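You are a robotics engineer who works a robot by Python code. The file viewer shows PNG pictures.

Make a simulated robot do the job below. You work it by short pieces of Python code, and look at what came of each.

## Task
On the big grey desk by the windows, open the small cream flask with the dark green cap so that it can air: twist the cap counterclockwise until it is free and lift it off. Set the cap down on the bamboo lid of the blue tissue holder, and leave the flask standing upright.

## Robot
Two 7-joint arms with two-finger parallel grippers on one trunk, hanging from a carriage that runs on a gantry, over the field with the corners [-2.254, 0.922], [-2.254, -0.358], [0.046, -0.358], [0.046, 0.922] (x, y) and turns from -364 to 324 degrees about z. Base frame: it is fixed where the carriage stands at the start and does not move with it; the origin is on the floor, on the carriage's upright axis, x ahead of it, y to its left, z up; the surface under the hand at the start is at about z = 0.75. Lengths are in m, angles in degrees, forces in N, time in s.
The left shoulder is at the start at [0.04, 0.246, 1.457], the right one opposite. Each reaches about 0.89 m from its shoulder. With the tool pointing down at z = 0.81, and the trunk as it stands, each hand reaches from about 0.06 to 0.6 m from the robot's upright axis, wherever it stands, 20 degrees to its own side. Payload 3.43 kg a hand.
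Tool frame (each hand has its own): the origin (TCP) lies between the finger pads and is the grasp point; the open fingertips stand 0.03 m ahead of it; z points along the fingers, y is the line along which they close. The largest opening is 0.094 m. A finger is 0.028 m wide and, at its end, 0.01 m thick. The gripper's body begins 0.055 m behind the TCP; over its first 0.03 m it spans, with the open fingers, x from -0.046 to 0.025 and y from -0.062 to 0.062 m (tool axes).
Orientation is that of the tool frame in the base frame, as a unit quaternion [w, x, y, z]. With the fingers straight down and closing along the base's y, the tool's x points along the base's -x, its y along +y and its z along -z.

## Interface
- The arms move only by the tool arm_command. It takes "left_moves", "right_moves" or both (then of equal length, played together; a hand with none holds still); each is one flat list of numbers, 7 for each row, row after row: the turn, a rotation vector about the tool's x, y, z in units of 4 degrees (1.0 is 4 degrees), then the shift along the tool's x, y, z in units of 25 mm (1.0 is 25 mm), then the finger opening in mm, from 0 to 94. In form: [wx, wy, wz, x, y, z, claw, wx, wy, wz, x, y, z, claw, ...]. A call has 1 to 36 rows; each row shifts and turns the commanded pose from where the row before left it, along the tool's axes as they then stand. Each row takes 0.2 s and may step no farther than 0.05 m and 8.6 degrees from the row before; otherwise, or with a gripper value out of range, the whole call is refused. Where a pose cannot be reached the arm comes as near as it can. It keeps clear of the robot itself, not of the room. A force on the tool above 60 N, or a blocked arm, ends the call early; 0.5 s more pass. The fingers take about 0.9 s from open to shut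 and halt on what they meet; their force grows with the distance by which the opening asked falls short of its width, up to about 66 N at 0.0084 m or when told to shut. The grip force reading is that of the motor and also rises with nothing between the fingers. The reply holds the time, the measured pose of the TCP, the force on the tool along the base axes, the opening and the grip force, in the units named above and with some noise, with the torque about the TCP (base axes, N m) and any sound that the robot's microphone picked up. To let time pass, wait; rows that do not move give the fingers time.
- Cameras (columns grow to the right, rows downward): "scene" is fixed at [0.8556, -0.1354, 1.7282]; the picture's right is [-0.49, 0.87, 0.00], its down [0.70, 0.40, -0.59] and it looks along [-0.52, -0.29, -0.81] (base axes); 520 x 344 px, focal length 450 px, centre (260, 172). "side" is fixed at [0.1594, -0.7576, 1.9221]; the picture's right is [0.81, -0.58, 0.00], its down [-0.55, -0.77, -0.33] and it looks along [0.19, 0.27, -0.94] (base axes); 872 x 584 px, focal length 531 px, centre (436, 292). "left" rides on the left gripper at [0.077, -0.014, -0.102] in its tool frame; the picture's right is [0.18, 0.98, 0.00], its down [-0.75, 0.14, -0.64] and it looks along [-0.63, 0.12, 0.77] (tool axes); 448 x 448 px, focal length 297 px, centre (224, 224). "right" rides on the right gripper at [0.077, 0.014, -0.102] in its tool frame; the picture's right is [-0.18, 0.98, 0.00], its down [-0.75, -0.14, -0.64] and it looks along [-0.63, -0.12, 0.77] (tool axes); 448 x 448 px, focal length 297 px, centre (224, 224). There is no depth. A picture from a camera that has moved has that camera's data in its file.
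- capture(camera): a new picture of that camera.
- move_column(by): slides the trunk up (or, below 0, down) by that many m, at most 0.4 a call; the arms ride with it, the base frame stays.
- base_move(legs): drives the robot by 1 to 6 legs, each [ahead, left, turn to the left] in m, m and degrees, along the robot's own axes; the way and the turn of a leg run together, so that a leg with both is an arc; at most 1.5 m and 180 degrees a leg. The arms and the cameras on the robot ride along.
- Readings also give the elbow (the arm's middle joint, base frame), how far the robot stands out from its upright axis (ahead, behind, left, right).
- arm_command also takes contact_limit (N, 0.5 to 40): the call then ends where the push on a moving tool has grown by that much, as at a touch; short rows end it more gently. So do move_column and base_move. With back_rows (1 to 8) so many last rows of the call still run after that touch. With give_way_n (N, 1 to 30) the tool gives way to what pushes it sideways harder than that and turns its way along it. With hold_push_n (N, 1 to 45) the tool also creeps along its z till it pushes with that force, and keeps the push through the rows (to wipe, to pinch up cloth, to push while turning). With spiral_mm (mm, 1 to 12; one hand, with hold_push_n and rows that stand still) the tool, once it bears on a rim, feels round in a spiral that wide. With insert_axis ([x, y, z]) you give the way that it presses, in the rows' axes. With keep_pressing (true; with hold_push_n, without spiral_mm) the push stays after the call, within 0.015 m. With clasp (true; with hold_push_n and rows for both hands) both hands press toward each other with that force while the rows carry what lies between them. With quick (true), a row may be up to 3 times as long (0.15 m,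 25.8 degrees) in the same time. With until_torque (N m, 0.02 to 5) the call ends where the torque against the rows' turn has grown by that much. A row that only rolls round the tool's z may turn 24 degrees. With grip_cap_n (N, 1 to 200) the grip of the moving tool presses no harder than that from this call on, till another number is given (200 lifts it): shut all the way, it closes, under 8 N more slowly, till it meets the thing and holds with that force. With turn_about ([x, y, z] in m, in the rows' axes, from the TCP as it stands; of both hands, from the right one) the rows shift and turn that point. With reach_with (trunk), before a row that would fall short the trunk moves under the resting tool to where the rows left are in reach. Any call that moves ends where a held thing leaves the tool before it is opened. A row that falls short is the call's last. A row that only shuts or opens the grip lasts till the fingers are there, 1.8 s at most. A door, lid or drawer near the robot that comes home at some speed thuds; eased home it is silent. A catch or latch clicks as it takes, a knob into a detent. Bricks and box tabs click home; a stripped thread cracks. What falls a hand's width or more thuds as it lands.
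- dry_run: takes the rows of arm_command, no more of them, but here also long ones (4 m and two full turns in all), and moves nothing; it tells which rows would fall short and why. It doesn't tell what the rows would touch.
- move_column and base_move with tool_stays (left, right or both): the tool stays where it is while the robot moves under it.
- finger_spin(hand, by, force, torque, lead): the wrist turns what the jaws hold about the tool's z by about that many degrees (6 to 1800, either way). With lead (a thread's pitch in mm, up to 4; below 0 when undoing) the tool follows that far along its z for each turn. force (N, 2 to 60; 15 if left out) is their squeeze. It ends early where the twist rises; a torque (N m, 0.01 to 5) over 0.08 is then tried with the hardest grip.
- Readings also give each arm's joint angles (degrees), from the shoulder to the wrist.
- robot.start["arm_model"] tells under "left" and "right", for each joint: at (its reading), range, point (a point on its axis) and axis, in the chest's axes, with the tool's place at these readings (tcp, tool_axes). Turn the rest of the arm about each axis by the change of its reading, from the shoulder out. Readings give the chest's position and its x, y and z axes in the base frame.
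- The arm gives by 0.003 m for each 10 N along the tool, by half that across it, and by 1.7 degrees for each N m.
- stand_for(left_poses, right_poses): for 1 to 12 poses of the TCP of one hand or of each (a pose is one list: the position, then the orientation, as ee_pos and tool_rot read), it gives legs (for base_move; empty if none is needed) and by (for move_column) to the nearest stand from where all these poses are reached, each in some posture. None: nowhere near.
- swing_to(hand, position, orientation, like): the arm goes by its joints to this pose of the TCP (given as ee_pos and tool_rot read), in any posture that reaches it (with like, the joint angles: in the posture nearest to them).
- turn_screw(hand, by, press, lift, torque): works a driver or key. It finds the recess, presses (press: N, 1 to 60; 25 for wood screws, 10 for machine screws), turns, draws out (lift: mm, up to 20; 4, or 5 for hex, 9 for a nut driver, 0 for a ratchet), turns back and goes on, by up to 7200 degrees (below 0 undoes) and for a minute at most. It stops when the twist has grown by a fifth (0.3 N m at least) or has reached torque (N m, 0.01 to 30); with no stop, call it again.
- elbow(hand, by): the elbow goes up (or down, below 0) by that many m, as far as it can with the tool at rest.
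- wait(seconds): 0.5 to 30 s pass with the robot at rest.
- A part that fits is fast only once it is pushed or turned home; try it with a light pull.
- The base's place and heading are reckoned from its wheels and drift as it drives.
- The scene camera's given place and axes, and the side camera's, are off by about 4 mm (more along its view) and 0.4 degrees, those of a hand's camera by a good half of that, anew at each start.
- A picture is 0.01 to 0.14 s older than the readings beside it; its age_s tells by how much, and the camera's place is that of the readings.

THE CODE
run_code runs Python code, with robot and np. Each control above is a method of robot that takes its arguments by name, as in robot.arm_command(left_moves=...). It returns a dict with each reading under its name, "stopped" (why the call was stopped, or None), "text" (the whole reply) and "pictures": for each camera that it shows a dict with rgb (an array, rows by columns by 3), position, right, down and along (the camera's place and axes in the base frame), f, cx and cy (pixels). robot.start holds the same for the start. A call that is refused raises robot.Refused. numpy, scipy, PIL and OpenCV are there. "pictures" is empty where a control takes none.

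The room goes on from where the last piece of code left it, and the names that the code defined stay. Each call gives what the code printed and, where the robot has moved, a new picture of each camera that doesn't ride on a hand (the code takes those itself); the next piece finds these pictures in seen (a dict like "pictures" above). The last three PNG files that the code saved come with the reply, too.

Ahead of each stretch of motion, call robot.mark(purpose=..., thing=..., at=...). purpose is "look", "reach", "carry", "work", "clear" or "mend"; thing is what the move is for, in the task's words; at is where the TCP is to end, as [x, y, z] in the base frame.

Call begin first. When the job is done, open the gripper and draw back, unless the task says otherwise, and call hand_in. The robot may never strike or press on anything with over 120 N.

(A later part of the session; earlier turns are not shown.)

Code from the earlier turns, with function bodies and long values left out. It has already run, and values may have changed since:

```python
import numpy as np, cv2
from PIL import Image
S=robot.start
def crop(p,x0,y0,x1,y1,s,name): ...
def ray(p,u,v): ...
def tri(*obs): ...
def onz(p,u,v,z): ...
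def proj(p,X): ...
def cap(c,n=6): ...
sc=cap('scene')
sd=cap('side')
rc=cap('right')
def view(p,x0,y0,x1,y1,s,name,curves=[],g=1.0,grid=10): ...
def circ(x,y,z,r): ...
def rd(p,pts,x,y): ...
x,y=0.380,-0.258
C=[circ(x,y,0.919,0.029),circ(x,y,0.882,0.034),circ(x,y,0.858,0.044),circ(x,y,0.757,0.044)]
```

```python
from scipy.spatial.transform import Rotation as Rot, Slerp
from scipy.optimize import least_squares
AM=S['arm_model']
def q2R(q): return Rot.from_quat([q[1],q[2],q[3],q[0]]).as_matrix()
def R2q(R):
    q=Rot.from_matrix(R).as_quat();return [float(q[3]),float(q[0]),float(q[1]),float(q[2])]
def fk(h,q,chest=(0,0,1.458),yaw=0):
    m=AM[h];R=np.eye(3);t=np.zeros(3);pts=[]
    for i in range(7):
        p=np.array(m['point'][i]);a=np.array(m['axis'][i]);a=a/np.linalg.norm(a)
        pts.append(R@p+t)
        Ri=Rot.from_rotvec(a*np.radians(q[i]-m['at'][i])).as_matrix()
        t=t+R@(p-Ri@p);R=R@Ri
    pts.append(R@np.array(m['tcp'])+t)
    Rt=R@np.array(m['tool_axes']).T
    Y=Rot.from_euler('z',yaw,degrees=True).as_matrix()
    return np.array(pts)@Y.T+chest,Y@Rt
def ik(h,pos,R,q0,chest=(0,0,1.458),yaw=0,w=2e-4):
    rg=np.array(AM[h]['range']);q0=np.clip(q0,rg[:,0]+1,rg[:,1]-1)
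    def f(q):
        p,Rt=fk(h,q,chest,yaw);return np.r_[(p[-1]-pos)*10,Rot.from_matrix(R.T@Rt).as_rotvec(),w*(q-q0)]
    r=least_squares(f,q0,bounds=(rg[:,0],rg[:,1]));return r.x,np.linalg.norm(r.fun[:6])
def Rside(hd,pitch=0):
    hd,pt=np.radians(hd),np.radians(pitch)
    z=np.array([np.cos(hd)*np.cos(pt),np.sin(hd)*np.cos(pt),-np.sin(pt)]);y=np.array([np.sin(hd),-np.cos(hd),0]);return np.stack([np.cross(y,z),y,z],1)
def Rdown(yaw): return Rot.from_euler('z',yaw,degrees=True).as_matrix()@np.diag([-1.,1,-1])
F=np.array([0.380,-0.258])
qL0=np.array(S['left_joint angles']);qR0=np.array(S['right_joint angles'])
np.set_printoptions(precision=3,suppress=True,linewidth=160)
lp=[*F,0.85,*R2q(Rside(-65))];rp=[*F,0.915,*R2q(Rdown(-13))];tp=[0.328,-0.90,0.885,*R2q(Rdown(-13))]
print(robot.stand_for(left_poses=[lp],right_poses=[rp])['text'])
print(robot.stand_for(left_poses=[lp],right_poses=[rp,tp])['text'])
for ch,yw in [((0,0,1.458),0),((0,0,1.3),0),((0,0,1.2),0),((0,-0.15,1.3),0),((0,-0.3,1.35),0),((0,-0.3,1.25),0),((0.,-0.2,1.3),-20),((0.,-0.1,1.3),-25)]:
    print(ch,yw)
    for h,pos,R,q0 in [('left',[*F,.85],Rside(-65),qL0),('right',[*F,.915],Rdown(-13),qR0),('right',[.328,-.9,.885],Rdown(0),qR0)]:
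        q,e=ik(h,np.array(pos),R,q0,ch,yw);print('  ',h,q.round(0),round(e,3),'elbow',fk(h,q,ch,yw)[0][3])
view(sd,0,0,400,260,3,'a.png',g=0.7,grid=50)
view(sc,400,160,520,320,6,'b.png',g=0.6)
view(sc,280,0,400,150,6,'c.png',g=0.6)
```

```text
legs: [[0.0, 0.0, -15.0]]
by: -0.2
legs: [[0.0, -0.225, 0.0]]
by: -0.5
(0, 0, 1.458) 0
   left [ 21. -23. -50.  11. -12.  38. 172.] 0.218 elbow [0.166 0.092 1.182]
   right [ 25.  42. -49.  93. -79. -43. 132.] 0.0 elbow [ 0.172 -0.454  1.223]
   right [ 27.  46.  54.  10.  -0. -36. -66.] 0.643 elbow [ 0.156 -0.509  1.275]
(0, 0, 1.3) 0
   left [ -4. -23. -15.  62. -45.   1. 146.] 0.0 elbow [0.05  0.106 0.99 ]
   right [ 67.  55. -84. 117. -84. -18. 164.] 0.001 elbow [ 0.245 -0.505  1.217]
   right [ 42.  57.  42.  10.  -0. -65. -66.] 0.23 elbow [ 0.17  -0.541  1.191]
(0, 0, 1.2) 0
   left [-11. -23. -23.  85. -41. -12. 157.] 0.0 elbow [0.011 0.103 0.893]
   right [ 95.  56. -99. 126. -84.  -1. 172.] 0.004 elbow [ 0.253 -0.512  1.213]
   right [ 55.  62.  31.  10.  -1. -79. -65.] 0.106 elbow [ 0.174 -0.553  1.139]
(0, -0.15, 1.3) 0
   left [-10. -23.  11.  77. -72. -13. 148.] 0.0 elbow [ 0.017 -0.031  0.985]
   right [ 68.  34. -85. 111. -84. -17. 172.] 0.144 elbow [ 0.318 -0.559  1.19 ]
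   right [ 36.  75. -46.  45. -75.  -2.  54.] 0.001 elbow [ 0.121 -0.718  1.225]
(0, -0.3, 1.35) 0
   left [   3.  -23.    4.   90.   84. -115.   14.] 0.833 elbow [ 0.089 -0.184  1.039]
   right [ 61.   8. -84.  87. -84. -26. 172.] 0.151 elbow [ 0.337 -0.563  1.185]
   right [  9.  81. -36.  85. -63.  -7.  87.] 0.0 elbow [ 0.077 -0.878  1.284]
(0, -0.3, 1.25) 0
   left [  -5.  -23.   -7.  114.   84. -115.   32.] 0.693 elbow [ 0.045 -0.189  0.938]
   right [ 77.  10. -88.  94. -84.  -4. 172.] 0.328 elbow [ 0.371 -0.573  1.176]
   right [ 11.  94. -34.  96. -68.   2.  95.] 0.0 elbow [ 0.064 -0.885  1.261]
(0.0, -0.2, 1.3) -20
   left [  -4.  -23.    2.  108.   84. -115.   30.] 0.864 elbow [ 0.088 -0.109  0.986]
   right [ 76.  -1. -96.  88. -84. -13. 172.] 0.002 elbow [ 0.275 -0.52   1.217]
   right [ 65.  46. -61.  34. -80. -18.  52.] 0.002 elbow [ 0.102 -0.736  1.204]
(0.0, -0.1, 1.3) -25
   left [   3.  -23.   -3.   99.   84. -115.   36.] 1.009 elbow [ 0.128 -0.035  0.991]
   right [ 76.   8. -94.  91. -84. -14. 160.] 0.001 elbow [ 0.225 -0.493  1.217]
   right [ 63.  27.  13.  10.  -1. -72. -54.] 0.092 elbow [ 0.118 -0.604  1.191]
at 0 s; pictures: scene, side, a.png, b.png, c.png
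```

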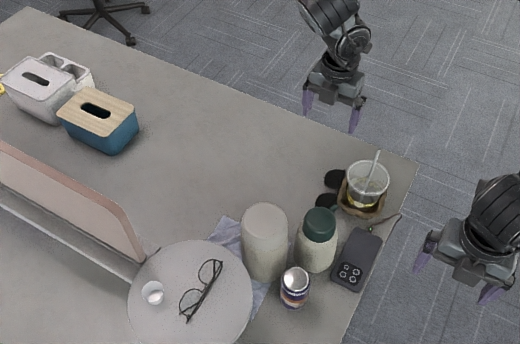

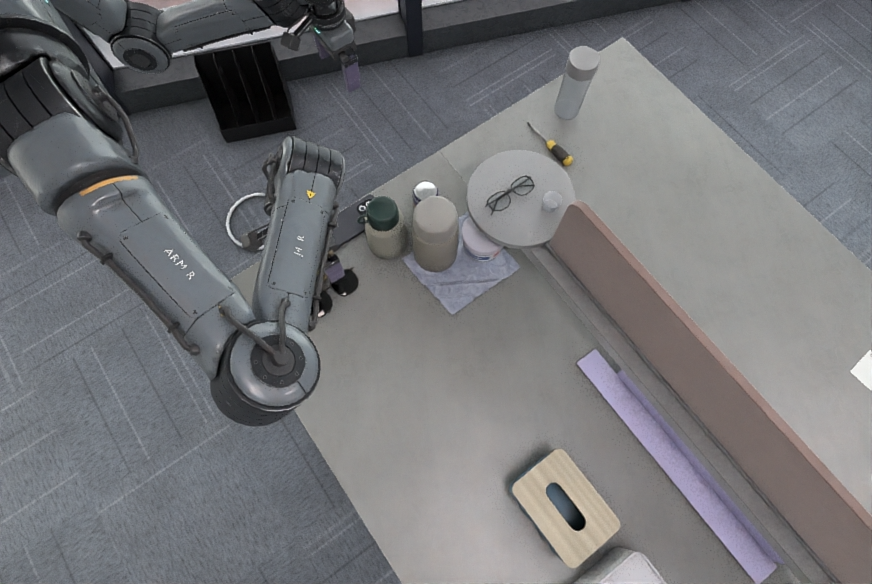

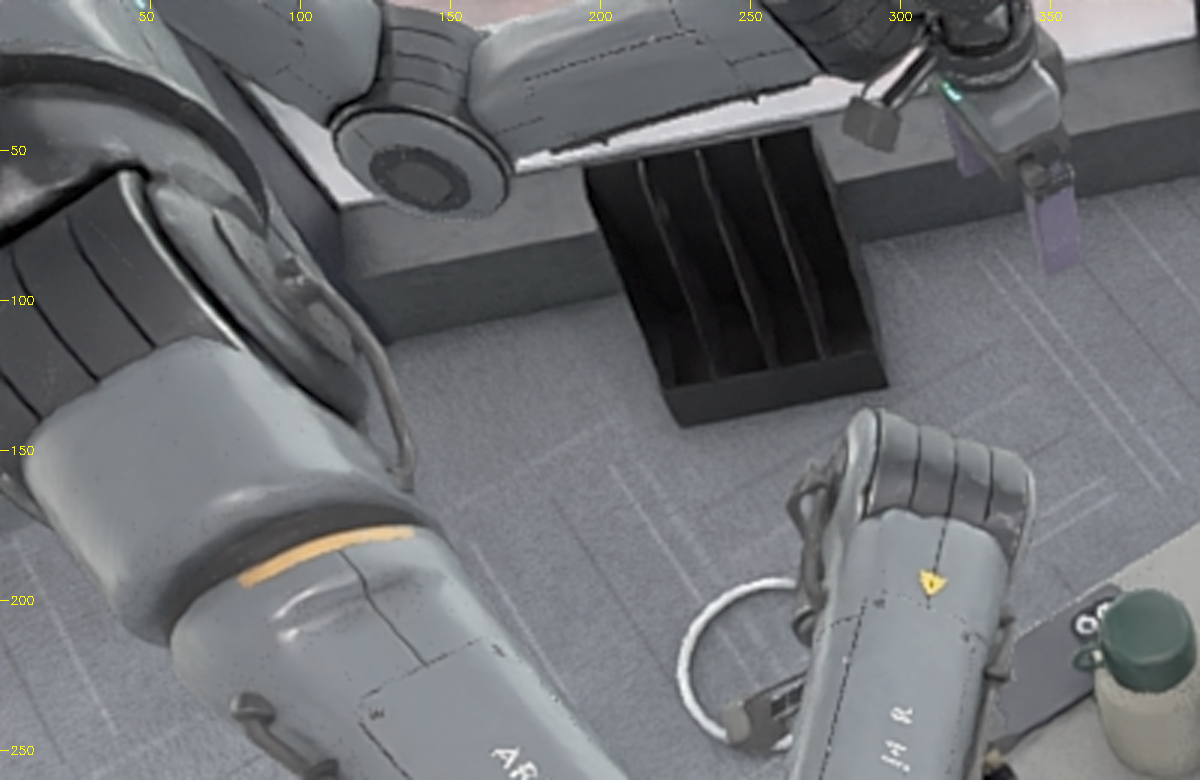

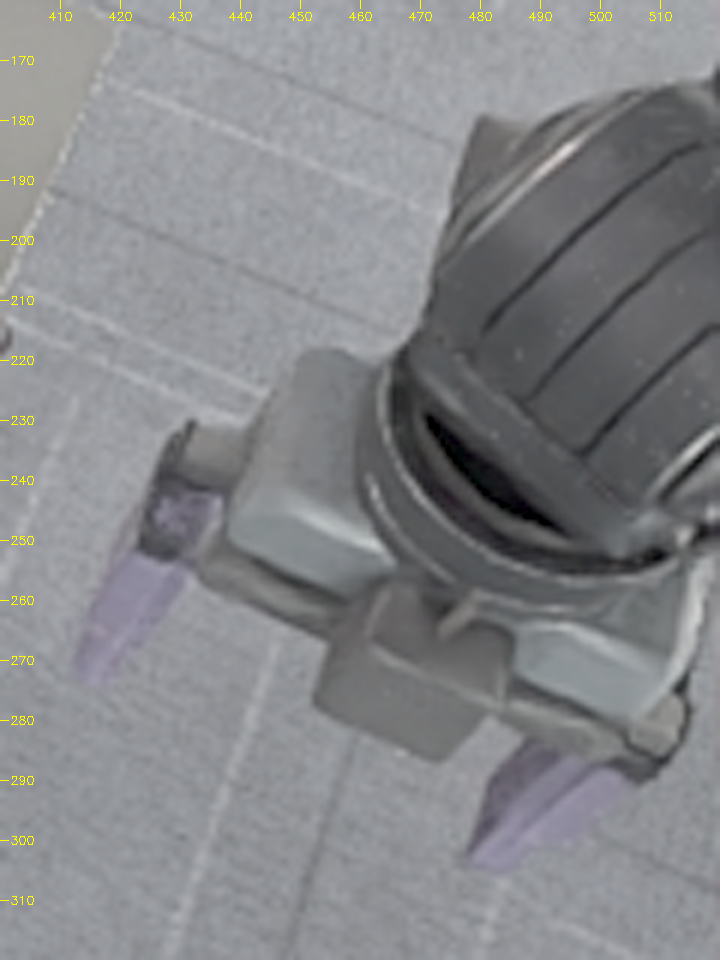

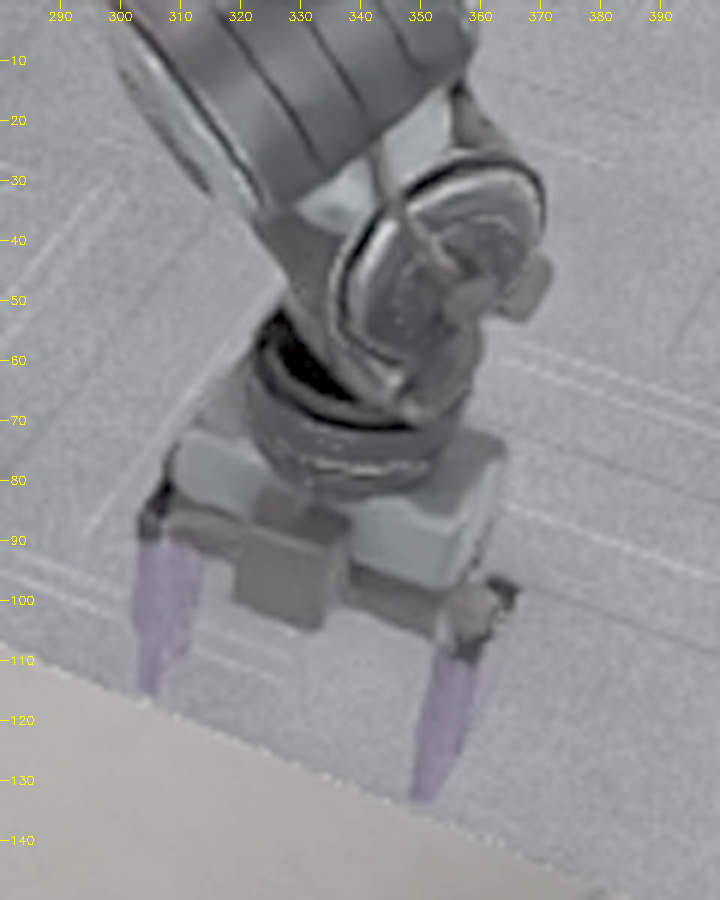

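```python
rng=np.random.default_rng(0)
def fam(h,pos,R,ch,yw,n=25):
    rg=np.array(AM[h]['range']);out=[]
    for i in range(n):
        q0=rng.uniform(rg[:,0],rg[:,1]);q,e=ik(h,np.array(pos),R,q0,ch,yw,w=1e-5)
        if e<2e-3: out.append(q)
    out.sort(key=lambda q:q[2])
    for q in out[::max(1,len(out)//7)]:
        p=fk(h,q,ch,yw)[0];print('   ',h,q.round(0),'m',np.minimum(q-rg[:,0],rg[:,1]-q)[:6].min().round(0),'elb',p[3],'w',p[4])
for ch,yw in [((0,0,1.33),0),((0,0,1.28),0),((0,-0.1,1.35),0)]:
    print(ch,yw)
    fam('left',[*F,.85],Rside(-65),ch,yw);fam('right',[*F,.915],Rdown(-13),ch,yw)
```

```text
(0, 0, 1.33) 0
    left [  46.  -15. -147.   45.   59.  -14.  -98.] m 0.0 elb [0.254 0.143 1.087] w [ 0.284 -0.009  0.848]
    left [  46.  -15. -146.   46.   59.  -14.  -98.] m 1.0 elb [0.254 0.143 1.086] w [ 0.284 -0.009  0.848]
    left [  46.  -15. -146.   46.   59.  -14.  -98.] m 1.0 elb [0.254 0.143 1.086] w [ 0.284 -0.009  0.848]
    left [  35.   -5. -113.   53.   42.    9. -124.] m 18.0 elb [0.222 0.187 1.049] w [ 0.258 -0.02   0.857]
    left [  26.   -2.  -92.   57.   26.   17. -143.] m 21.0 elb [0.188 0.203 1.027] w [ 0.256 -0.024  0.868]
    left [  23.   -2.  -86.   58.   20.   19. -148.] m 21.0 elb [0.176 0.204 1.021] w [ 0.257 -0.024  0.871]
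    left [  21.   -2.  -81.   59.   15.   20. -154.] m 21.0 elb [0.165 0.204 1.017] w [ 0.258 -0.024  0.874]
    left [  17.   -3.  -72.   59.    7.   21. -162.] m 20.0 elb [0.148 0.201 1.011] w [ 0.261 -0.023  0.877]
    left [  13.   -4.  -62.   60.   -3.   21. -172.] m 19.0 elb [0.128 0.193 1.006] w [ 0.265 -0.021  0.878]
    left [  13.   -4.  -62.   60.   -3.   21. -172.] m 19.0 elb [0.128 0.193 1.006] w [ 0.265 -0.021  0.878]
    left [  4. -13. -37.  57. -28.  16. 163.] m 10.0 elb [0.088 0.154 1.006] w [ 0.274 -0.015  0.871]
    left [  1. -20. -20.  53. -41.   9. 147.] m 3.0 elb [0.075 0.12  1.016] w [ 0.273 -0.013  0.86 ]
    left [  0. -23. -13.  51. -46.   5. 142.] m 0.0 elb [0.073 0.107 1.021] w [ 0.271 -0.013  0.856]
    right [ 102.   44. -136.  117.  -52.   -9.  170.] m 11.0 elb [ 0.299 -0.465  1.36 ] w [ 0.391 -0.263  1.182]
    right [  96.   47. -129.  117.  -57.  -10.  168.] m 18.0 elb [ 0.289 -0.478  1.338] w [ 0.393 -0.264  1.182]
    right [  83.   52. -110.  115.  -68.  -15.  164.] m 16.0 elb [ 0.267 -0.496  1.289] w [ 0.398 -0.268  1.181]
    right [  81.   53. -108.  115.  -69.  -15.  164.] m 15.0 elb [ 0.266 -0.497  1.286] w [ 0.398 -0.268  1.18 ]
    right [  79.   53. -105.  115.  -71.  -16.  163.] m 13.0 elb [ 0.262 -0.499  1.277] w [ 0.399 -0.269  1.18 ]
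    right [ 65.  54. -87. 114. -80. -20. 161.] m 4.0 elb [ 0.244 -0.502  1.236] w [ 0.403 -0.272  1.178]
    right [ 58.  53. -78. 113. -84. -22. 160.] m 0.0 elb [ 0.236 -0.5    1.216] w [ 0.405 -0.274  1.177]
    right [ 58.  53. -78. 113. -84. -22. 160.] m 0.0 elb [ 0.236 -0.5    1.216] w [ 0.405 -0.274  1.177]
    right [ 58.  53. -78. 113. -84. -22. 160.] m 0.0 elb [ 0.236 -0.5    1.216] w [ 0.405 -0.274  1.177]
    right [ 58.  53. -78. 113. -84. -22. 160.] m 0.0 elb [ 0.236 -0.5    1.216] w [ 0.405 -0.274  1.177]
    right [ 58.  53. -78. 113. -84. -22. 160.] m 0.0 elb [ 0.236 -0.5    1.216] w [ 0.405 -0.274  1.177]
    right [  -3.  -14.   17.  119.  -32. -115.   24.] m 0.0 elb [ 0.054 -0.172  0.998] w [ 0.311 -0.272  1.072]
(0, 0, 1.28) 0
    left [  57.  -13. -147.   62.   60.  -22. -101.] m 0.0 elb [0.298 0.154 1.079] w [ 0.295 -0.008  0.844]
    left [  48.   -4. -126.   66.   49.   -7. -117.] m 19.0 elb [0.276 0.197 1.04 ] w [ 0.274 -0.012  0.846]
    left [  46.   -3. -124.   66.   47.   -5. -119.] m 20.0 elb [0.272 0.201 1.035] w [ 0.273 -0.013  0.846]
    left [  40.    0. -112.   68.   39.    1. -128.] m 23.0 elb [0.249 0.218 1.013] w [ 0.266 -0.015  0.851]
    left [  22.    3.  -81.   72.   14.   11. -154.] m 26.0 elb [0.173 0.231 0.967] w [ 0.261 -0.019  0.863]
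    left [  3.  -8. -43.  71. -21.   9. 172.] m 15.0 elb [0.077 0.177 0.949] w [ 0.269 -0.015  0.862]
    left [ -6. -23. -17.  67. -44.  -2. 148.] m 0.0 elb [0.039 0.105 0.97 ] w [ 0.265 -0.016  0.848]
    left [ -6. -23. -17.  67. -44.  -2. 148.] m 0.0 elb [0.039 0.105 0.97 ] w [ 0.265 -0.016  0.848]
    right [  96.   52. -117.  121.  -69.   -8.  169.] m 15.0 elb [ 0.269 -0.497  1.289] w [ 0.39  -0.263  1.182]
    right [  94.   53. -114.  121.  -70.   -9.  169.] m 14.0 elb [ 0.267 -0.499  1.282] w [ 0.391 -0.263  1.182]
    right [ 73.  55. -88. 119. -84. -14. 166.] m 0.0 elb [ 0.249 -0.507  1.217] w [ 0.397 -0.267  1.181]
    right [ 73.  55. -88. 119. -84. -14. 166.] m 0.0 elb [ 0.249 -0.507  1.217] w [ 0.397 -0.267  1.181]
    right [ 73.  55. -88. 119. -84. -14. 166.] m 0.0 elb [ 0.249 -0.507  1.217] w [ 0.397 -0.267  1.181]
(0, -0.1, 1.35) 0
    left [  47.   -2. -146.   57.   66.   -8. -104.] m 1.0 elb [0.27  0.118 1.101] w [ 0.276 -0.011  0.847]
    left [  40.    6. -124.   62.   52.    8. -119.] m 23.0 elb [0.243 0.158 1.078] w [ 0.259 -0.019  0.855]
    left [  34.   10. -110.   65.   42.   14. -128.] m 33.0 elb [0.22  0.176 1.063] w [ 0.254 -0.024  0.862]
    left [  23.   13.  -89.   69.   23.   22. -145.] m 36.0 elb [0.175 0.19  1.041] w [ 0.254 -0.027  0.874]
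    left [  20.   13.  -81.   69.   16.   23. -152.] m 36.0 elb [0.158 0.19  1.034] w [ 0.256 -0.027  0.877]
    left [  17.   12.  -75.   70.   10.   24. -156.] m 35.0 elb [0.145 0.188 1.029] w [ 0.258 -0.026  0.879]
    left [  2.   2. -39.  68. -28.  21. 172.] m 25.0 elb [0.074 0.136 1.012] w [ 0.272 -0.018  0.877]
    left [  2.   2. -39.  68. -28.  21. 172.] m 25.0 elb [0.074 0.136 1.012] w [ 0.272 -0.018  0.877]
    left [ -3. -21.   5.  58. -63.  -4. 138.] m 2.0 elb [0.052 0.028 1.031] w [ 0.263 -0.017  0.846]
    left [ -3. -23.   9.  57. -65.  -7. 135.] m 0.0 elb [0.053 0.019 1.035] w [ 0.261 -0.019  0.843]
    left [ -3. -23.   9.  57. -65.  -7. 135.] m 0.0 elb [0.053 0.019 1.035] w [ 0.261 -0.019  0.843]
    left [ -3. -23.   9.  57. -65.  -7. 135.] m 0.0 elb [0.053 0.019 1.035] w [ 0.261 -0.019  0.843]
    left [ -3. -23.   9.  57. -65.  -7. 135.] m 0.0 elb [0.053 0.019 1.035] w [ 0.261 -0.019  0.843]
    right [ 106.   16. -147.  114.  -36.   -4. -169.] m 0.0 elb [ 0.365 -0.424  1.413] w [ 0.386 -0.258  1.183]
    right [ 102.   20. -142.  114.  -42.   -6. -172.] m 5.0 elb [ 0.362 -0.446  1.396] w [ 0.388 -0.259  1.183]
    right [ 102.   20. -142.  114.  -42.   -6. -172.] m 5.0 elb [ 0.362 -0.446  1.396] w [ 0.388 -0.259  1.183]
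    right [ 62.  37. -87. 108. -83. -25. 172.] m 1.0 elb [ 0.296 -0.527  1.218] w [ 0.411 -0.27   1.176]
    right [ 62.  37. -87. 108. -83. -25. 172.] m 1.0 elb [ 0.296 -0.527  1.218] w [ 0.411 -0.27   1.176]
    right [ 62.  37. -86. 108. -84. -25. 172.] m 0.0 elb [ 0.295 -0.527  1.216] w [ 0.411 -0.27   1.176]
    right [   1.   13.  -29.  114.   32. -112.   12.] m 3.0 elb [ 0.071 -0.405  1.016] w [ 0.307 -0.257  1.076]
    right [  -1.    9.  -25.  115.   23. -111.   17.] m 4.0 elb [ 0.06  -0.389  1.013] w [ 0.307 -0.263  1.077]
    right [  -4.    5.  -19.  115.   10. -110.   23.] m 5.0 elb [ 0.048 -0.365  1.01 ] w [ 0.308 -0.271  1.078]
    right [  -5.    2.  -15.  115.    2. -110.   27.] m 5.0 elb [ 0.042 -0.349  1.01 ] w [ 0.309 -0.275  1.078]
    right [  -5.   -0.  -13.  115.   -3. -110.   29.] m 5.0 elb [ 0.04  -0.339  1.01 ] w [ 0.31  -0.278  1.078]
    right [  -4.  -19.    8.  113.  -49. -114.   50.] m 1.0 elb [ 0.049 -0.241  1.027] w [ 0.323 -0.301  1.073]
at 0 s; pictures: none, as the robot has not moved
```

```python
last=S
def pose(h,r=None):
    r=r or last;return np.array(r[h+'_ee_pos']),q2R(r[h+'_tool_rot'])
def show(r):
    global last;last=r;print(r['text'])
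def torows(p0,R0,ps,Rs,claws):
    rows=[]
    for p,R,c in zip(ps,Rs,claws):
        w=np.degrees(Rot.from_matrix(R0.T@R).as_rotvec())/4;s=R0.T@(p-p0)/0.025
        rows+= [*map(float,w),*map(float,s),float(c)];p0,R0=p,R
    return rows
def ease(n,a=0.25):
    t=(np.arange(n)+.5)/n;v=np.minimum(1,np.minimum(t,1-t)/a+0.15);return np.cumsum(v)/v.sum()
def bez(pts,s):
    pts=[np.array(p,float) for p in pts]
    while len(pts)>1: pts=[a+(b-a)*s for a,b in zip(pts[:-1],pts[1:])]
    return pts[0]
def path(pts,R0,R1,n,rend=1.0):
    s=ease(n);rv=Rot.from_matrix(R0.T@R1).as_rotvec()
    return [bez(pts,u) for u in s],[R0@Rot.from_rotvec(rv*min(1,u/rend)).as_matrix() for u in s]
robot.mark(purpose='reach',thing='small cream flask',at=[0.3335,-0.158,0.85])
show(robot.move_column(by=-0.14,tool_stays='right'))
HD=-65;RL=Rside(HD);aL=RL[:,2]
pL,R_L=pose('left');pR,R_R=pose('right')
preL=np.r_[F,0.852]-aL*0.11
n=24
Lp,LR=path([pL,[0.36,-0.06,0.88],preL-aL*0.03,preL],R_L,RL,n,0.92)
Rp,RR=path([pR,[0.36,-0.27,1.06],[*F,1.0]],R_R,Rdown(-13),n)
rl=torows(pL,R_L,Lp,LR,[94]*n);rr=torows(pR,R_R,Rp,RR,[94]*n)
print(np.linalg.norm(np.array(rl).reshape(-1,7)[:,:3],axis=1)*4)
print(robot.dry_run(left_moves=rl,right_moves=rr)['text'])
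for p,R in list(zip(Lp,LR))[::2]: print(p,'cam',p+R@[0.077,-0.014,-0.102],'wrist',p-R[:,2]*0.19,'tips',p+R@[0,.055,.03],p+R@[0,-.055,.03])
```

```text
t: 1.1
left_ee_pos: [0.4634, -0.0085, 1.0488]
left_tool_rot: [-0.001, -0.001, 1.0, 0.001]
left_force: [-0.5, 0.0, -0.4]
left_ft_torque: [-0.05, 0.0, 0.0]
left_width: 0.0941
left_grip_force: 0.0
left_joint angles: [18.6, -9.5, -31.3, 92.2, 4.7, -113.0, 28.2]
left_elbow: [0.1708, 0.175, 1.1277]
right_ee_pos: [0.2192, -0.3247, 1.0531]
right_tool_rot: [0.0, 0.0, 1.0, -0.001]
right_force: [0.3, -0.2, -0.1]
right_ft_torque: [0.01, -0.02, -0.01]
right_width: 0.0943
right_grip_force: 0.0
right_joint angles: [16.1, 78.6, -41.9, 143.5, -83.7, -27.0, 147.7]
right_elbow: [0.0892, -0.5743, 1.3526]
right hand out of reach, approached as far as the arm can: row 1
trunk travel left (down, up): [-0.584, 0.197]
robot x, y, heading: [0.0024, -0.0036, -0.0]
stands out: [0.515, 0.094, 0.312, 0.648]
chest position: [0.0007, -0.0004, 1.4323]
chest axes: [[1.0, 0.0, 0.0], [0.0, 1.0, 0.0], [0.0, 0.0, 1.0]]
[1.745 2.991 4.237 5.484 6.73  7.478 7.478 7.478 7.478 7.478 7.478 7.478 7.478 7.478 7.478 7.478 7.478 7.478 7.478 6.73  2.692 0.    0.    0.   ]
left hand would fall short: row 4, 5, 6, 7, 8, 9, 10, 11, 12, 13, 14, 15, 16, 17, 18, 19, 20, 21 (row 4: the arm would meet the robot's body; short by 0.02 m and 5.0 degrees; another posture of the arm reaches the last pose; with reach_with the robot looks for a place from which the rows are in reach)
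[ 0.46  -0.01   1.043] cam [ 0.385 -0.024  1.146] wrist [ 0.462 -0.007  1.233] tips [0.458 0.044 1.012] [ 0.461 -0.066  1.014]
[ 0.445 -0.018  1.019] cam [ 0.376 -0.029  1.128] wrist [0.457 0.001 1.208] tips [0.438 0.033 0.984] [ 0.449 -0.076  0.995]
[ 0.423 -0.032  0.984] cam [ 0.365 -0.036  1.099] wrist [0.446 0.016 1.167] tips [0.405 0.013 0.944] [ 0.433 -0.091  0.967]
[ 0.399 -0.049  0.948] cam [ 0.353 -0.042  1.068] wrist [0.43  0.033 1.117] tips [ 0.37  -0.016  0.904] [ 0.418 -0.108  0.94 ]
[ 0.378 -0.067  0.919] cam [ 0.344 -0.046  1.041] wrist [0.41  0.047 1.068] tips [ 0.34  -0.047  0.874] [ 0.406 -0.123  0.918]
[ 0.362 -0.084  0.896] cam [ 0.335 -0.048  1.017] wrist [0.386 0.058 1.02 ] tips [ 0.317 -0.079  0.853] [ 0.399 -0.134  0.9  ]
[ 0.349 -0.101  0.879] cam [ 0.328 -0.049  0.995] wrist [0.359 0.063 0.976] tips [ 0.3   -0.11   0.841] [ 0.395 -0.143  0.887]
[ 0.34  -0.117  0.867] cam [ 0.32  -0.05   0.975] wrist [0.33  0.061 0.934] tips [ 0.29  -0.14   0.837] [ 0.392 -0.149  0.875]
[ 0.334 -0.131  0.859] cam [ 0.313 -0.05   0.956] wrist [0.299 0.051 0.898] tips [ 0.286 -0.167  0.839] [ 0.392 -0.153  0.866]
[ 0.331 -0.144  0.854] cam [ 0.306 -0.051  0.939] wrist [0.269 0.035 0.868] tips [ 0.289 -0.19   0.846] [ 0.393 -0.155  0.857]
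[ 0.332 -0.153  0.852] cam [ 0.301 -0.054  0.929] wrist [0.251 0.019 0.852] tips [ 0.295 -0.203  0.852] [ 0.394 -0.157  0.852]
[ 0.333 -0.157  0.852] cam [ 0.303 -0.059  0.929] wrist [0.253 0.015 0.852] tips [ 0.296 -0.208  0.852] [ 0.396 -0.161  0.852]
at 1 s; pictures: scene, side
```

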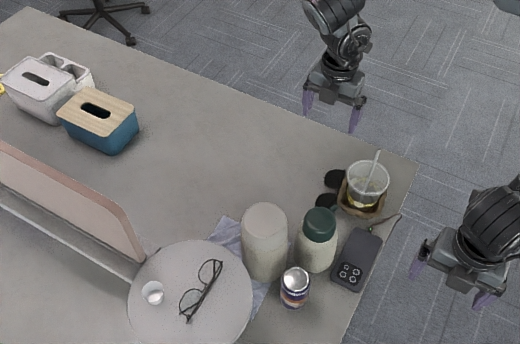

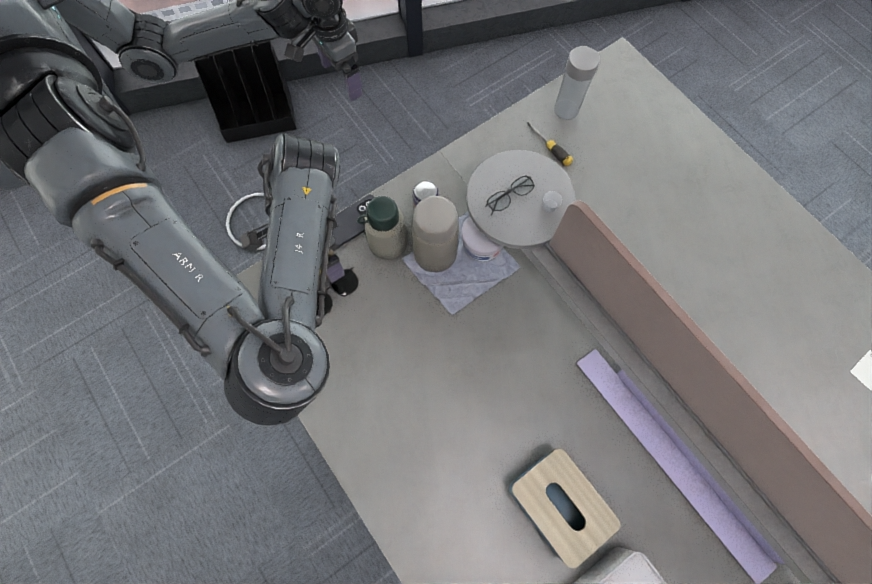

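```python
def bestq(h,pos,R,ch,yw,seeds,j2min=-3):
    rg=np.array(AM[h]['range'],float);rg[1,0]=j2min;best=None
    for q0 in seeds:
        q0=np.clip(np.array(q0,float),rg[:,0]+1,rg[:,1]-1)
        def f(q):
            p,Rt=fk(h,q,ch,yw);m=np.minimum(q-rg[:,0],rg[:,1]-q)
            return np.r_[(p[-1]-pos)*10,Rot.from_matrix(R.T@Rt).as_rotvec(),0.01*np.exp(-m/10)]
        r=least_squares(f,q0,bounds=(rg[:,0],rg[:,1]),max_nfev=60)
        e=np.linalg.norm(r.fun[:6]);m=np.minimum(r.x-rg[:,0],rg[:,1]-r.x).min()
        if best is None or e<best[1]-1e-3: best=(r.x,e,m)
    return best
for ch,yw in [((0,-0.15,1.35),0),((0,-0.2,1.35),0),((0,-0.2,1.39),0),((0,-0.25,1.38),0),((0,-0.3,1.39),0),((0,-0.2,1.35),-15),((0,-0.15,1.35),-15),((-0.05,-0.25,1.35),0)]:
    print(ch,yw)
    for nm,h,pos,R,sds in [('L-65','left',[*F,.852],Rside(-65),[[0,0,-20,70,-40,10,150]]),('L-55','left',[*F,.852],Rside(-55),[[0,0,-20,70,-40,10,150]]),('Lpre','left',np.r_[F,.852]-0.11*Rside(-60)[:,2],Rside(-60),[[0,0,-20,70,-40,10,150]]),('R','right',[*F,.915],Rdown(10),[[65,40,-90,110,-70,-20,150]]),('Rhov','right',[*F,1.0],Rdown(10),[[65,40,-90,110,-70,-20,150]]),('T','right',[.328,-.9,.885],Rdown(0),[[20,70,-40,70,-60,-10,70]])]:
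        q,e,m=bestq(h,np.array(pos),R,ch,yw,sds);print('  ',nm,q.round(0),round(e,3),round(m),'elbow',fk(h,q,ch,yw)[0][3])
```

```text
(0, -0.15, 1.35) 0
   L-65 [ -3.   2. -26.  72. -41.  17. 166.] 0.0 5 elbow [0.048 0.093 1.01 ]
   L-55 [ -9.   1. -28.  76. -29.  18. 166.] 0.0 4 elbow [0.015 0.086 1.011]
   Lpre [-19.   6. -13.  85. -49.  18. 163.] 0.0 9 elbow [-0.039  0.126  1.021]
   R [  82.   26. -112.  108.  -68.  -15.  160.] 0.0 12 elbow [ 0.352 -0.519  1.292]
   Rhov [  93.   28. -109.  117.  -73.   -6.  168.] 0.0 4 elbow [ 0.354 -0.527  1.355]
   T [ 52.  72. -82.  41. -62.  14.  61.] 0.0 22 elbow [ 0.147 -0.71   1.272]
(0, -0.2, 1.35) 0
   L-65 [ -6.   4. -18.  74. -49.  16. 164.] 0.0 7 elbow [0.035 0.059 1.01 ]
   L-55 [-12.   3. -20.  79. -37.  17. 165.] 0.0 6 elbow [0.    0.051 1.012]
   Lpre [-20.   8.  -5.  85. -57.  19. 163.] 0.0 9 elbow [-0.044  0.088  1.023]
   R [  79.   19. -108.  103.  -71.  -15.  163.] 0.0 9 elbow [ 0.363 -0.526  1.277]
   Rhov [  89.   20. -105.  111.  -76.   -6.  171.] 0.001 1 elbow [ 0.369 -0.533  1.338]
   T [ 45.  79. -75.  62. -60.   7.  73.] 0.0 24 elbow [ 0.111 -0.774  1.29 ]
(0, -0.2, 1.39) 0
   L-65 [ -1.   5. -23.  63. -47.  24. 162.] 0.0 8 elbow [0.063 0.062 1.051]
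   L-55 [ -7.   3. -23.  68. -35.  25. 163.] 0.0 6 elbow [0.026 0.052 1.05 ]
   Lpre [-15.  10. -10.  75. -54.  25. 159.] 0.0 13 elbow [-0.017  0.098  1.059]
   R [  74.   18. -109.   97.  -68.  -18.  159.] 0.0 13 elbow [ 0.356 -0.521  1.288]
   Rhov [  84.   19. -106.  108.  -74.  -11.  168.] 0.0 4 elbow [ 0.367 -0.53   1.349]
   T [ 37.  74. -68.  54. -58.   6.  69.] 0.0 26 elbow [ 0.123 -0.763  1.299]
(0, -0.25, 1.38) 0
   L-65 [ -4.   7. -15.  67. -55.  22. 161.] 0.0 10 elbow [0.048 0.03  1.042]
   L-55 [-10.   5. -15.  73. -44.  23. 163.] 0.0 8 elbow [0.009 0.018 1.042]
   Lpre [-16.  12.  -3.  76. -62.  25. 159.] 0.0 13 elbow [-0.024  0.062  1.052]
   R [  73.   10. -106.   93.  -72.  -18.  162.] 0.0 10 elbow [ 0.361 -0.527  1.273]
   Rhov [  83.   12. -103.  102.  -77.   -9.  171.] 0.001 1 elbow [ 0.375 -0.534  1.334]
   T [ 35.  79. -68.  71. -56.   2.  80.] 0.0 28 elbow [ 0.103 -0.823  1.31 ]
(0, -0.3, 1.39) 0
   L-65 [ -3.  10. -11.  63. -61.  25. 158.] 0.0 13 elbow [0.054 0.001 1.054]
   L-55 [-10.   7.  -9.  70. -51.  25. 160.] 0.0 10 elbow [ 0.012 -0.016  1.053]
   Lpre [-14.  16.  -2.  71. -65.  30. 158.] 0.0 14 elbow [-0.011  0.04   1.067]
   R [  69.    2. -102.   83.  -74.  -19.  160.] 0.0 5 elbow [ 0.355 -0.53   1.262]
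   Rhov [  81.    3. -102.   94.  -78.  -10.  170.] 0.001 2 elbow [ 0.374 -0.535  1.328]
   T [ 31.  79. -66.  80. -55.  -4.  87.] 0.0 29 elbow [ 0.098 -0.874  1.318]
(0, -0.2, 1.35) -15
   L-65 [-17.   4.  -5.  84. -47.  18. 165.] 0.0 7 elbow [0.041 0.067 1.018]
   L-55 [-22.   3.  -9.  87. -33.  20. 166.] 0.0 6 elbow [0.012 0.063 1.024]
   Lpre [-31.   7.   4.  92. -51.  25. 163.] 0.0 9 elbow [-0.029  0.105  1.046]
   R [  78.    2. -106.   89.  -73.  -12.  152.] 0.0 5 elbow [ 0.298 -0.516  1.269]
   Rhov [  91.    2. -107.   98.  -73.   -1.  161.] 0.0 5 elbow [ 0.307 -0.521  1.35 ]
   T [ 64.  53. -83.  40. -69.   1.  62.] 0.0 15 elbow [ 0.111 -0.745  1.253]
(0, -0.15, 1.35) -15
   L-65 [-14.   3. -13.  81. -39.  18. 166.] 0.0 6 elbow [0.054 0.101 1.014]
   L-55 [-18.   1. -17.  85. -25.  20. 167.] 0.0 4 elbow [0.027 0.098 1.019]
   Lpre [-29.   6.  -4.  92. -43.  23. 164.] 0.0 8 elbow [-0.022  0.144  1.041]
   R [  82.    9. -111.   94.  -68.  -10.  151.] 0.0 12 elbow [ 0.292 -0.506  1.291]
   Rhov [  95.    9. -111.  104.  -69.    0.  158.] 0.0 12 elbow [ 0.296 -0.511  1.369]
   T [ 46.  40.  11.  20. -53. -69.  -2.] 0.0 18 elbow [ 0.117 -0.666  1.195]
(-0.05, -0.25, 1.35) 0
   L-65 [  1.   5. -11.  67. -58.  17. 163.] 0.0 8 elbow [0.028 0.018 1.013]
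   L-55 [ -6.   3. -11.  74. -46.  17. 165.] 0.0 6 elbow [-0.013  0.007  1.01 ]
   Lpre [-12.   8.   2.  78. -65.  18. 163.] 0.0 9 elbow [-0.048  0.046  1.016]
   R [  80.    9. -108.   87.  -70.   -9.  158.] 0.0 12 elbow [ 0.323 -0.518  1.282]
   Rhov [  91.   10. -107.   96.  -74.   -0.  166.] 0.0 6 elbow [ 0.329 -0.526  1.349]
   T [ 49.  74. -74.  64. -64.   1.  78.] 0.0 20 elbow [ 0.086 -0.814  1.278]
at 1 s; pictures: none, as the robot has not moved
```

```python
pR,R_R=pose('right');n=10
Rp,RR=path([pR,[0.33,-0.28,1.05],[*F,1.0]],R_R,Rdown(10),n)
rr=torows(pR,R_R,Rp,RR,[94]*n)
d=robot.dry_run(right_moves=rr);print(d['text'])
if 'short' not in d['text'] or 'no row' in d['text'].lower():
    robot.mark(purpose='reach',thing='dark green cap',at=[*map(float,F),1.0])
    show(robot.arm_command(right_moves=rr))
```

```text
every row is in reach
t: 3.5
left_ee_pos: [0.4631, -0.0082, 1.0483]
left_tool_rot: [-0.001, -0.001, 1.0, 0.001]
left_force: [-0.3, 0.5, -0.3]
left_ft_torque: [0.03, -0.01, 0.0]
left_width: 0.0941
left_grip_force: 0.0
left_joint angles: [18.5, -9.4, -31.3, 92.0, 4.7, -112.7, 28.2]
left_elbow: [0.1675, 0.176, 1.1293]
right_ee_pos: [0.3797, -0.2577, 0.9988]
right_tool_rot: [0.0, -0.088, 0.996, 0.001]
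right_force: [0.7, -0.1, 0.0]
right_ft_torque: [-0.02, 0.03, 0.01]
right_width: 0.0943
right_grip_force: 0.2
right_joint angles: [70.8, 53.0, -98.0, 112.2, -72.1, -19.2, 137.0]
right_elbow: [0.2535, -0.4979, 1.3566]
right joints allow a turn about the tool's z of: [30.0, -320.0]
trunk travel left (down, up): [-0.584, 0.197]
robot x, y, heading: [0.0024, -0.0036, -0.0]
stands out: [0.515, 0.094, 0.312, 0.571]
chest position: [-0.0009, -0.0012, 1.4341]
chest axes: [[1.0, 0.0, -0.0002], [0.0, 1.0, 0.0], [0.0002, 0.0, 1.0]]
at 3 s; pictures: scene, side
```

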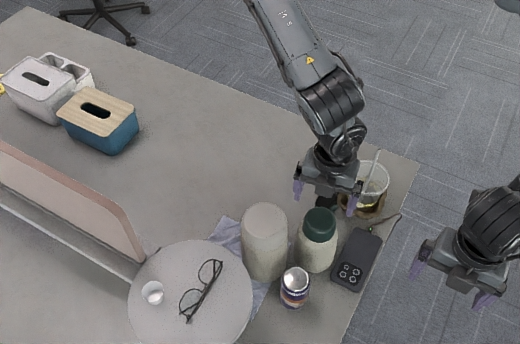

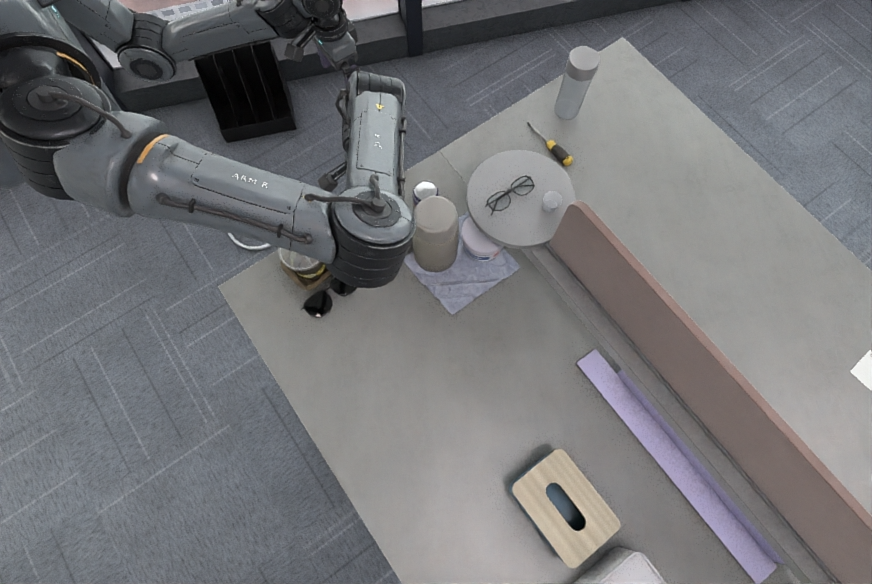

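```python
rc2=cap('right');print({a:b for a,b in rc2.items() if a!='rgb'})
x,y=F
C=[circ(x,y,0.919,0.029),circ(x,y,0.885,0.0335),circ(x,y,0.866,0.043),circ(x,y,0.80,0.046),circ(x,y,0.757,0.045)]
view(rc2,0,0,448,448,2,'a.png',C,g=0.8,grid=50)
view(rc2,140,10,320,210,5,'b.png',C,g=0.7)
```

```text
{'position': array([ 0.301, -0.258,  1.101]), 'right': array([0.01 , 1.   , 0.004]), 'down': array([ 0.768, -0.01 ,  0.641]), 'along': array([ 0.641, -0.004, -0.768]), 'f': 297.0, 'cx': 224.0, 'cy': 224.0, 'age_s': 0.041}
at 3 s; pictures: a.png, b.png
```

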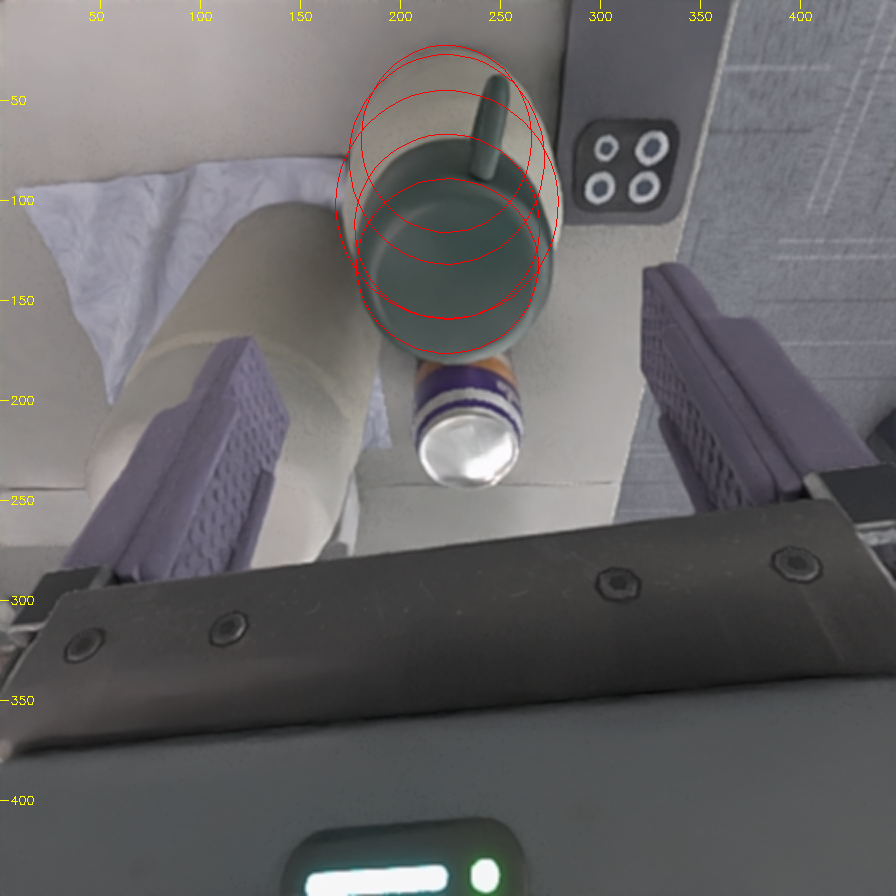

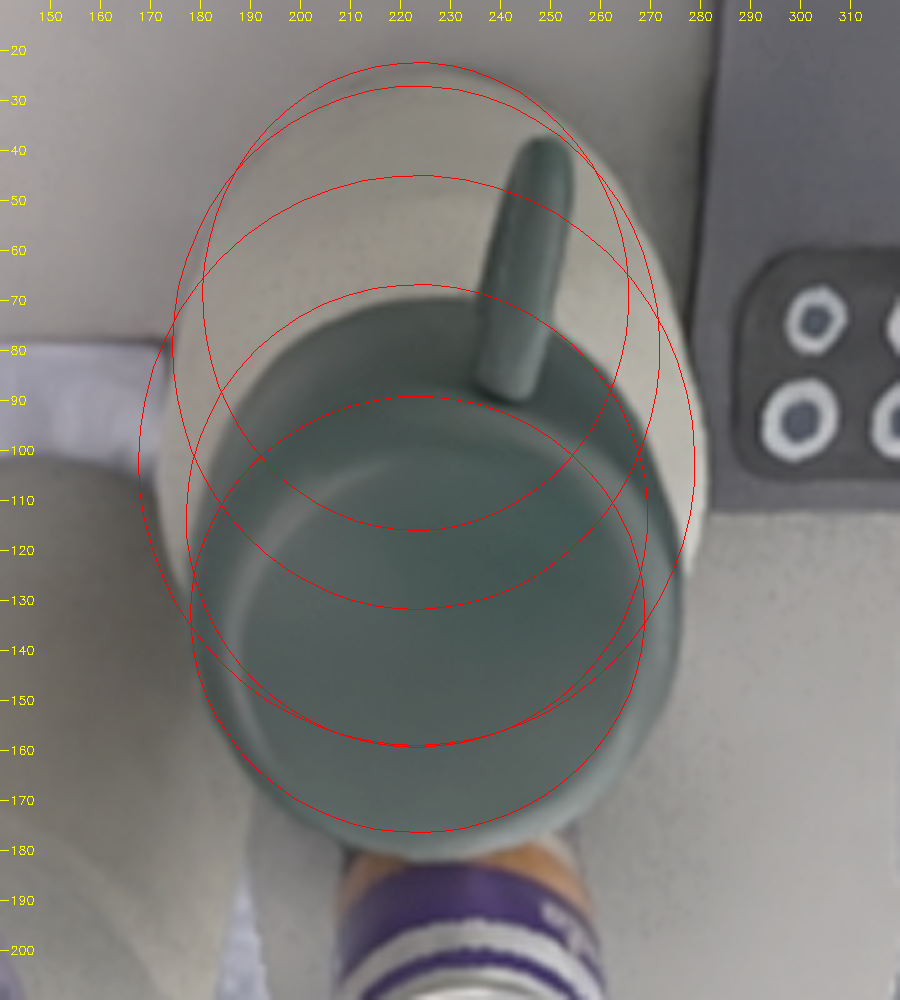

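```python
robot.mark(purpose='reach',thing='small cream flask',at=[0.3335,-0.156,0.852])
show(robot.base_move(legs=[[0,-0.24,0]],tool_stays='both'))
```

```text
t: 5.1
left_ee_pos: [0.4625, -0.0072, 1.0487]
left_tool_rot: [-0.001, 0.0, 1.0, 0.001]
left_force: [-1.0, 0.4, -0.3]
left_ft_torque: [0.01, -0.05, 0.02]
left_width: 0.0941
left_grip_force: 0.0
left_joint angles: [16.1, -6.6, -27.0, 97.0, 3.9, -114.3, 24.1]
left_elbow: [0.1595, 0.1497, 1.1179]
right_ee_pos: [0.3807, -0.2563, 0.9995]
right_tool_rot: [0.0, -0.085, 0.996, 0.002]
right_force: [0.5, 0.2, 0.1]
right_ft_torque: [0.0, 0.0, 0.01]
right_width: 0.0943
right_grip_force: 0.2
right_joint angles: [71.7, 46.1, -98.9, 112.0, -73.6, -19.9, 144.1]
right_elbow: [0.2802, -0.513, 1.3502]
trunk travel left (down, up): [-0.586, 0.195]
robot x, y, heading: [0.0017, -0.0445, -0.4]
stands out: [0.514, 0.094, 0.31, 0.54]
chest position: [0.0003, -0.0429, 1.4339]
chest axes: [[1.0, -0.0014, 0.0], [0.0014, 1.0, 0.0002], [0.0, -0.0002, 1.0]]
cut short: leg 1
at 5 s; pictures: scene, side
```

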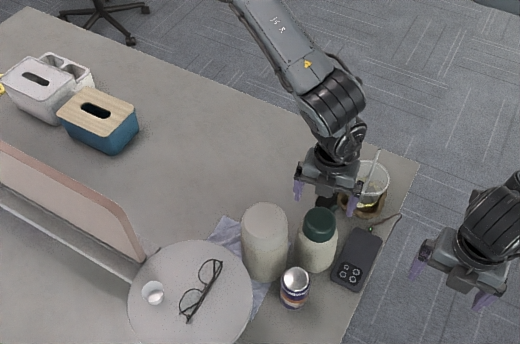

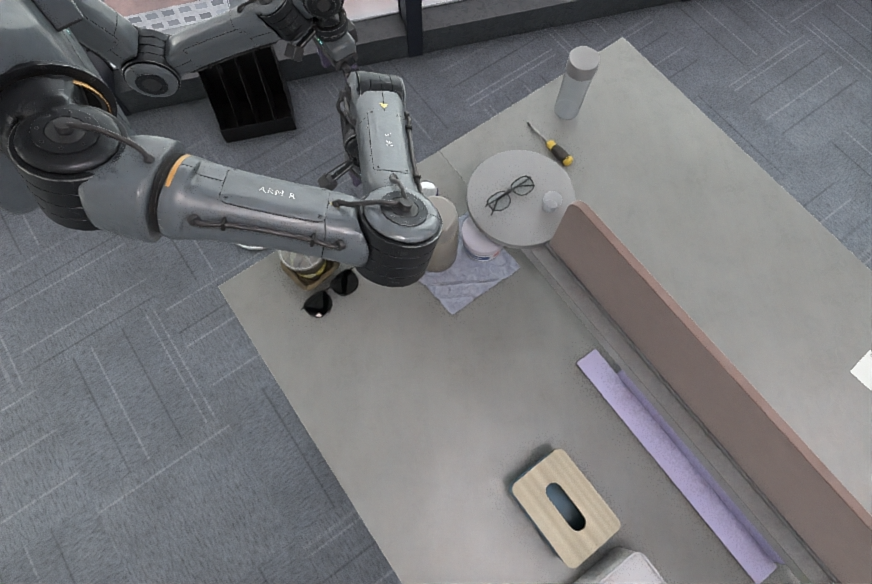

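```python
F=np.array([0.381,-0.256])
HD=-62;RL=Rside(HD);aL=RL[:,2]
preL=np.r_[F,0.852]-aL*0.115
pL,R_L=pose('left')
tgt=preL+[0,0.2,0.045];print(tgt)
n=24
for mid in ([0.42,0.03,0.98],[0.42,0.08,0.98]):
    Lp,LR=path([pL,mid,tgt],R_L,RL,n)
    rl=torows(pL,R_L,Lp,LR,[94]*n)
    print(robot.dry_run(left_moves=rl)['text'])
    q=np.array(last['left_joint angles'])
    for p,R in list(zip(Lp,LR))[1::2]:
        q,e=ik('left',p,R,q,last['chest position']);print(q.round(0),round(e,3))
```

```text
[0.327 0.046 0.897]
left hand would fall short: row 4, 5, 6, 7, 8, 9, 10, 11, 12, 13, 14, 15, 16, 17, 18, 19, 20, 21, 22, 23, 24 (row 4: the arm would meet the robot's body; short by 0.007 m and 5.0 degrees; another posture of the arm reaches the last pose; with reach_with the robot looks for a place from which the rows are in reach)
[  15.   -8.  -24.   97.    5. -114.   23.] 0.0
[  12.  -11.  -18.   97.    8. -114.   22.] 0.0
[   9.  -17.   -9.   98.   12. -113.   19.] 0.0
[   6.  -23.    1.   97.   17. -113.   14.] 0.0
[   6.  -23.    3.   95.   41. -115.   -1.] 0.013
[   5.  -23.    5.   94.   60. -115.  -12.] 0.107
[   4.  -23.    6.   93.   75. -115.  -17.] 0.23
[   2.  -23.    8.   93.   84. -115.  -18.] 0.369
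[   1.  -23.    9.   92.   84. -115.  -11.] 0.526
[  -1.  -23.   11.   91.   84. -115.   -3.] 0.683
[  -1.  -23.   12.   90.   84. -115.    2.] 0.792
[  -1.  -23.   13.   90.   84. -115.    4.] 0.845
left hand would fall short: row 4, 5, 6, 7, 8, 9, 10, 11, 12, 13, 14, 15, 16, 17, 18, 19, 20, 21, 22, 23, 24 (row 4: the arm would meet the robot's body; short by 0.006 m and 4.0 degrees; another posture of the arm reaches the last pose; with reach_with the robot looks for a place from which the rows are in reach)
[  14.   -8.  -24.   97.    5. -114.   23.] 0.0
[  11.  -11.  -17.   98.    8. -114.   21.] 0.0
[   8.  -16.   -7.   99.   12. -114.   17.] 0.0
[   7.  -22.    4.   98.   16. -115.   13.] 0.0
[   6.  -23.    7.   98.   36. -115.    0.] 0.041
[   4.  -23.    8.   96.   55. -115.  -10.] 0.131
[   3.  -23.   10.   95.   69. -115.  -15.] 0.246
[   2.  -23.   11.   94.   81. -115.  -17.] 0.376
[   1.  -23.   12.   93.   84. -115.  -12.] 0.522
[  -0.  -23.   12.   92.   84. -115.   -4.] 0.677
[  -1.  -23.   13.   90.   84. -115.    1.] 0.789
[  -1.  -23.   13.   90.   84. -115.    4.] 0.845
at 5 s; pictures: scene, side
```

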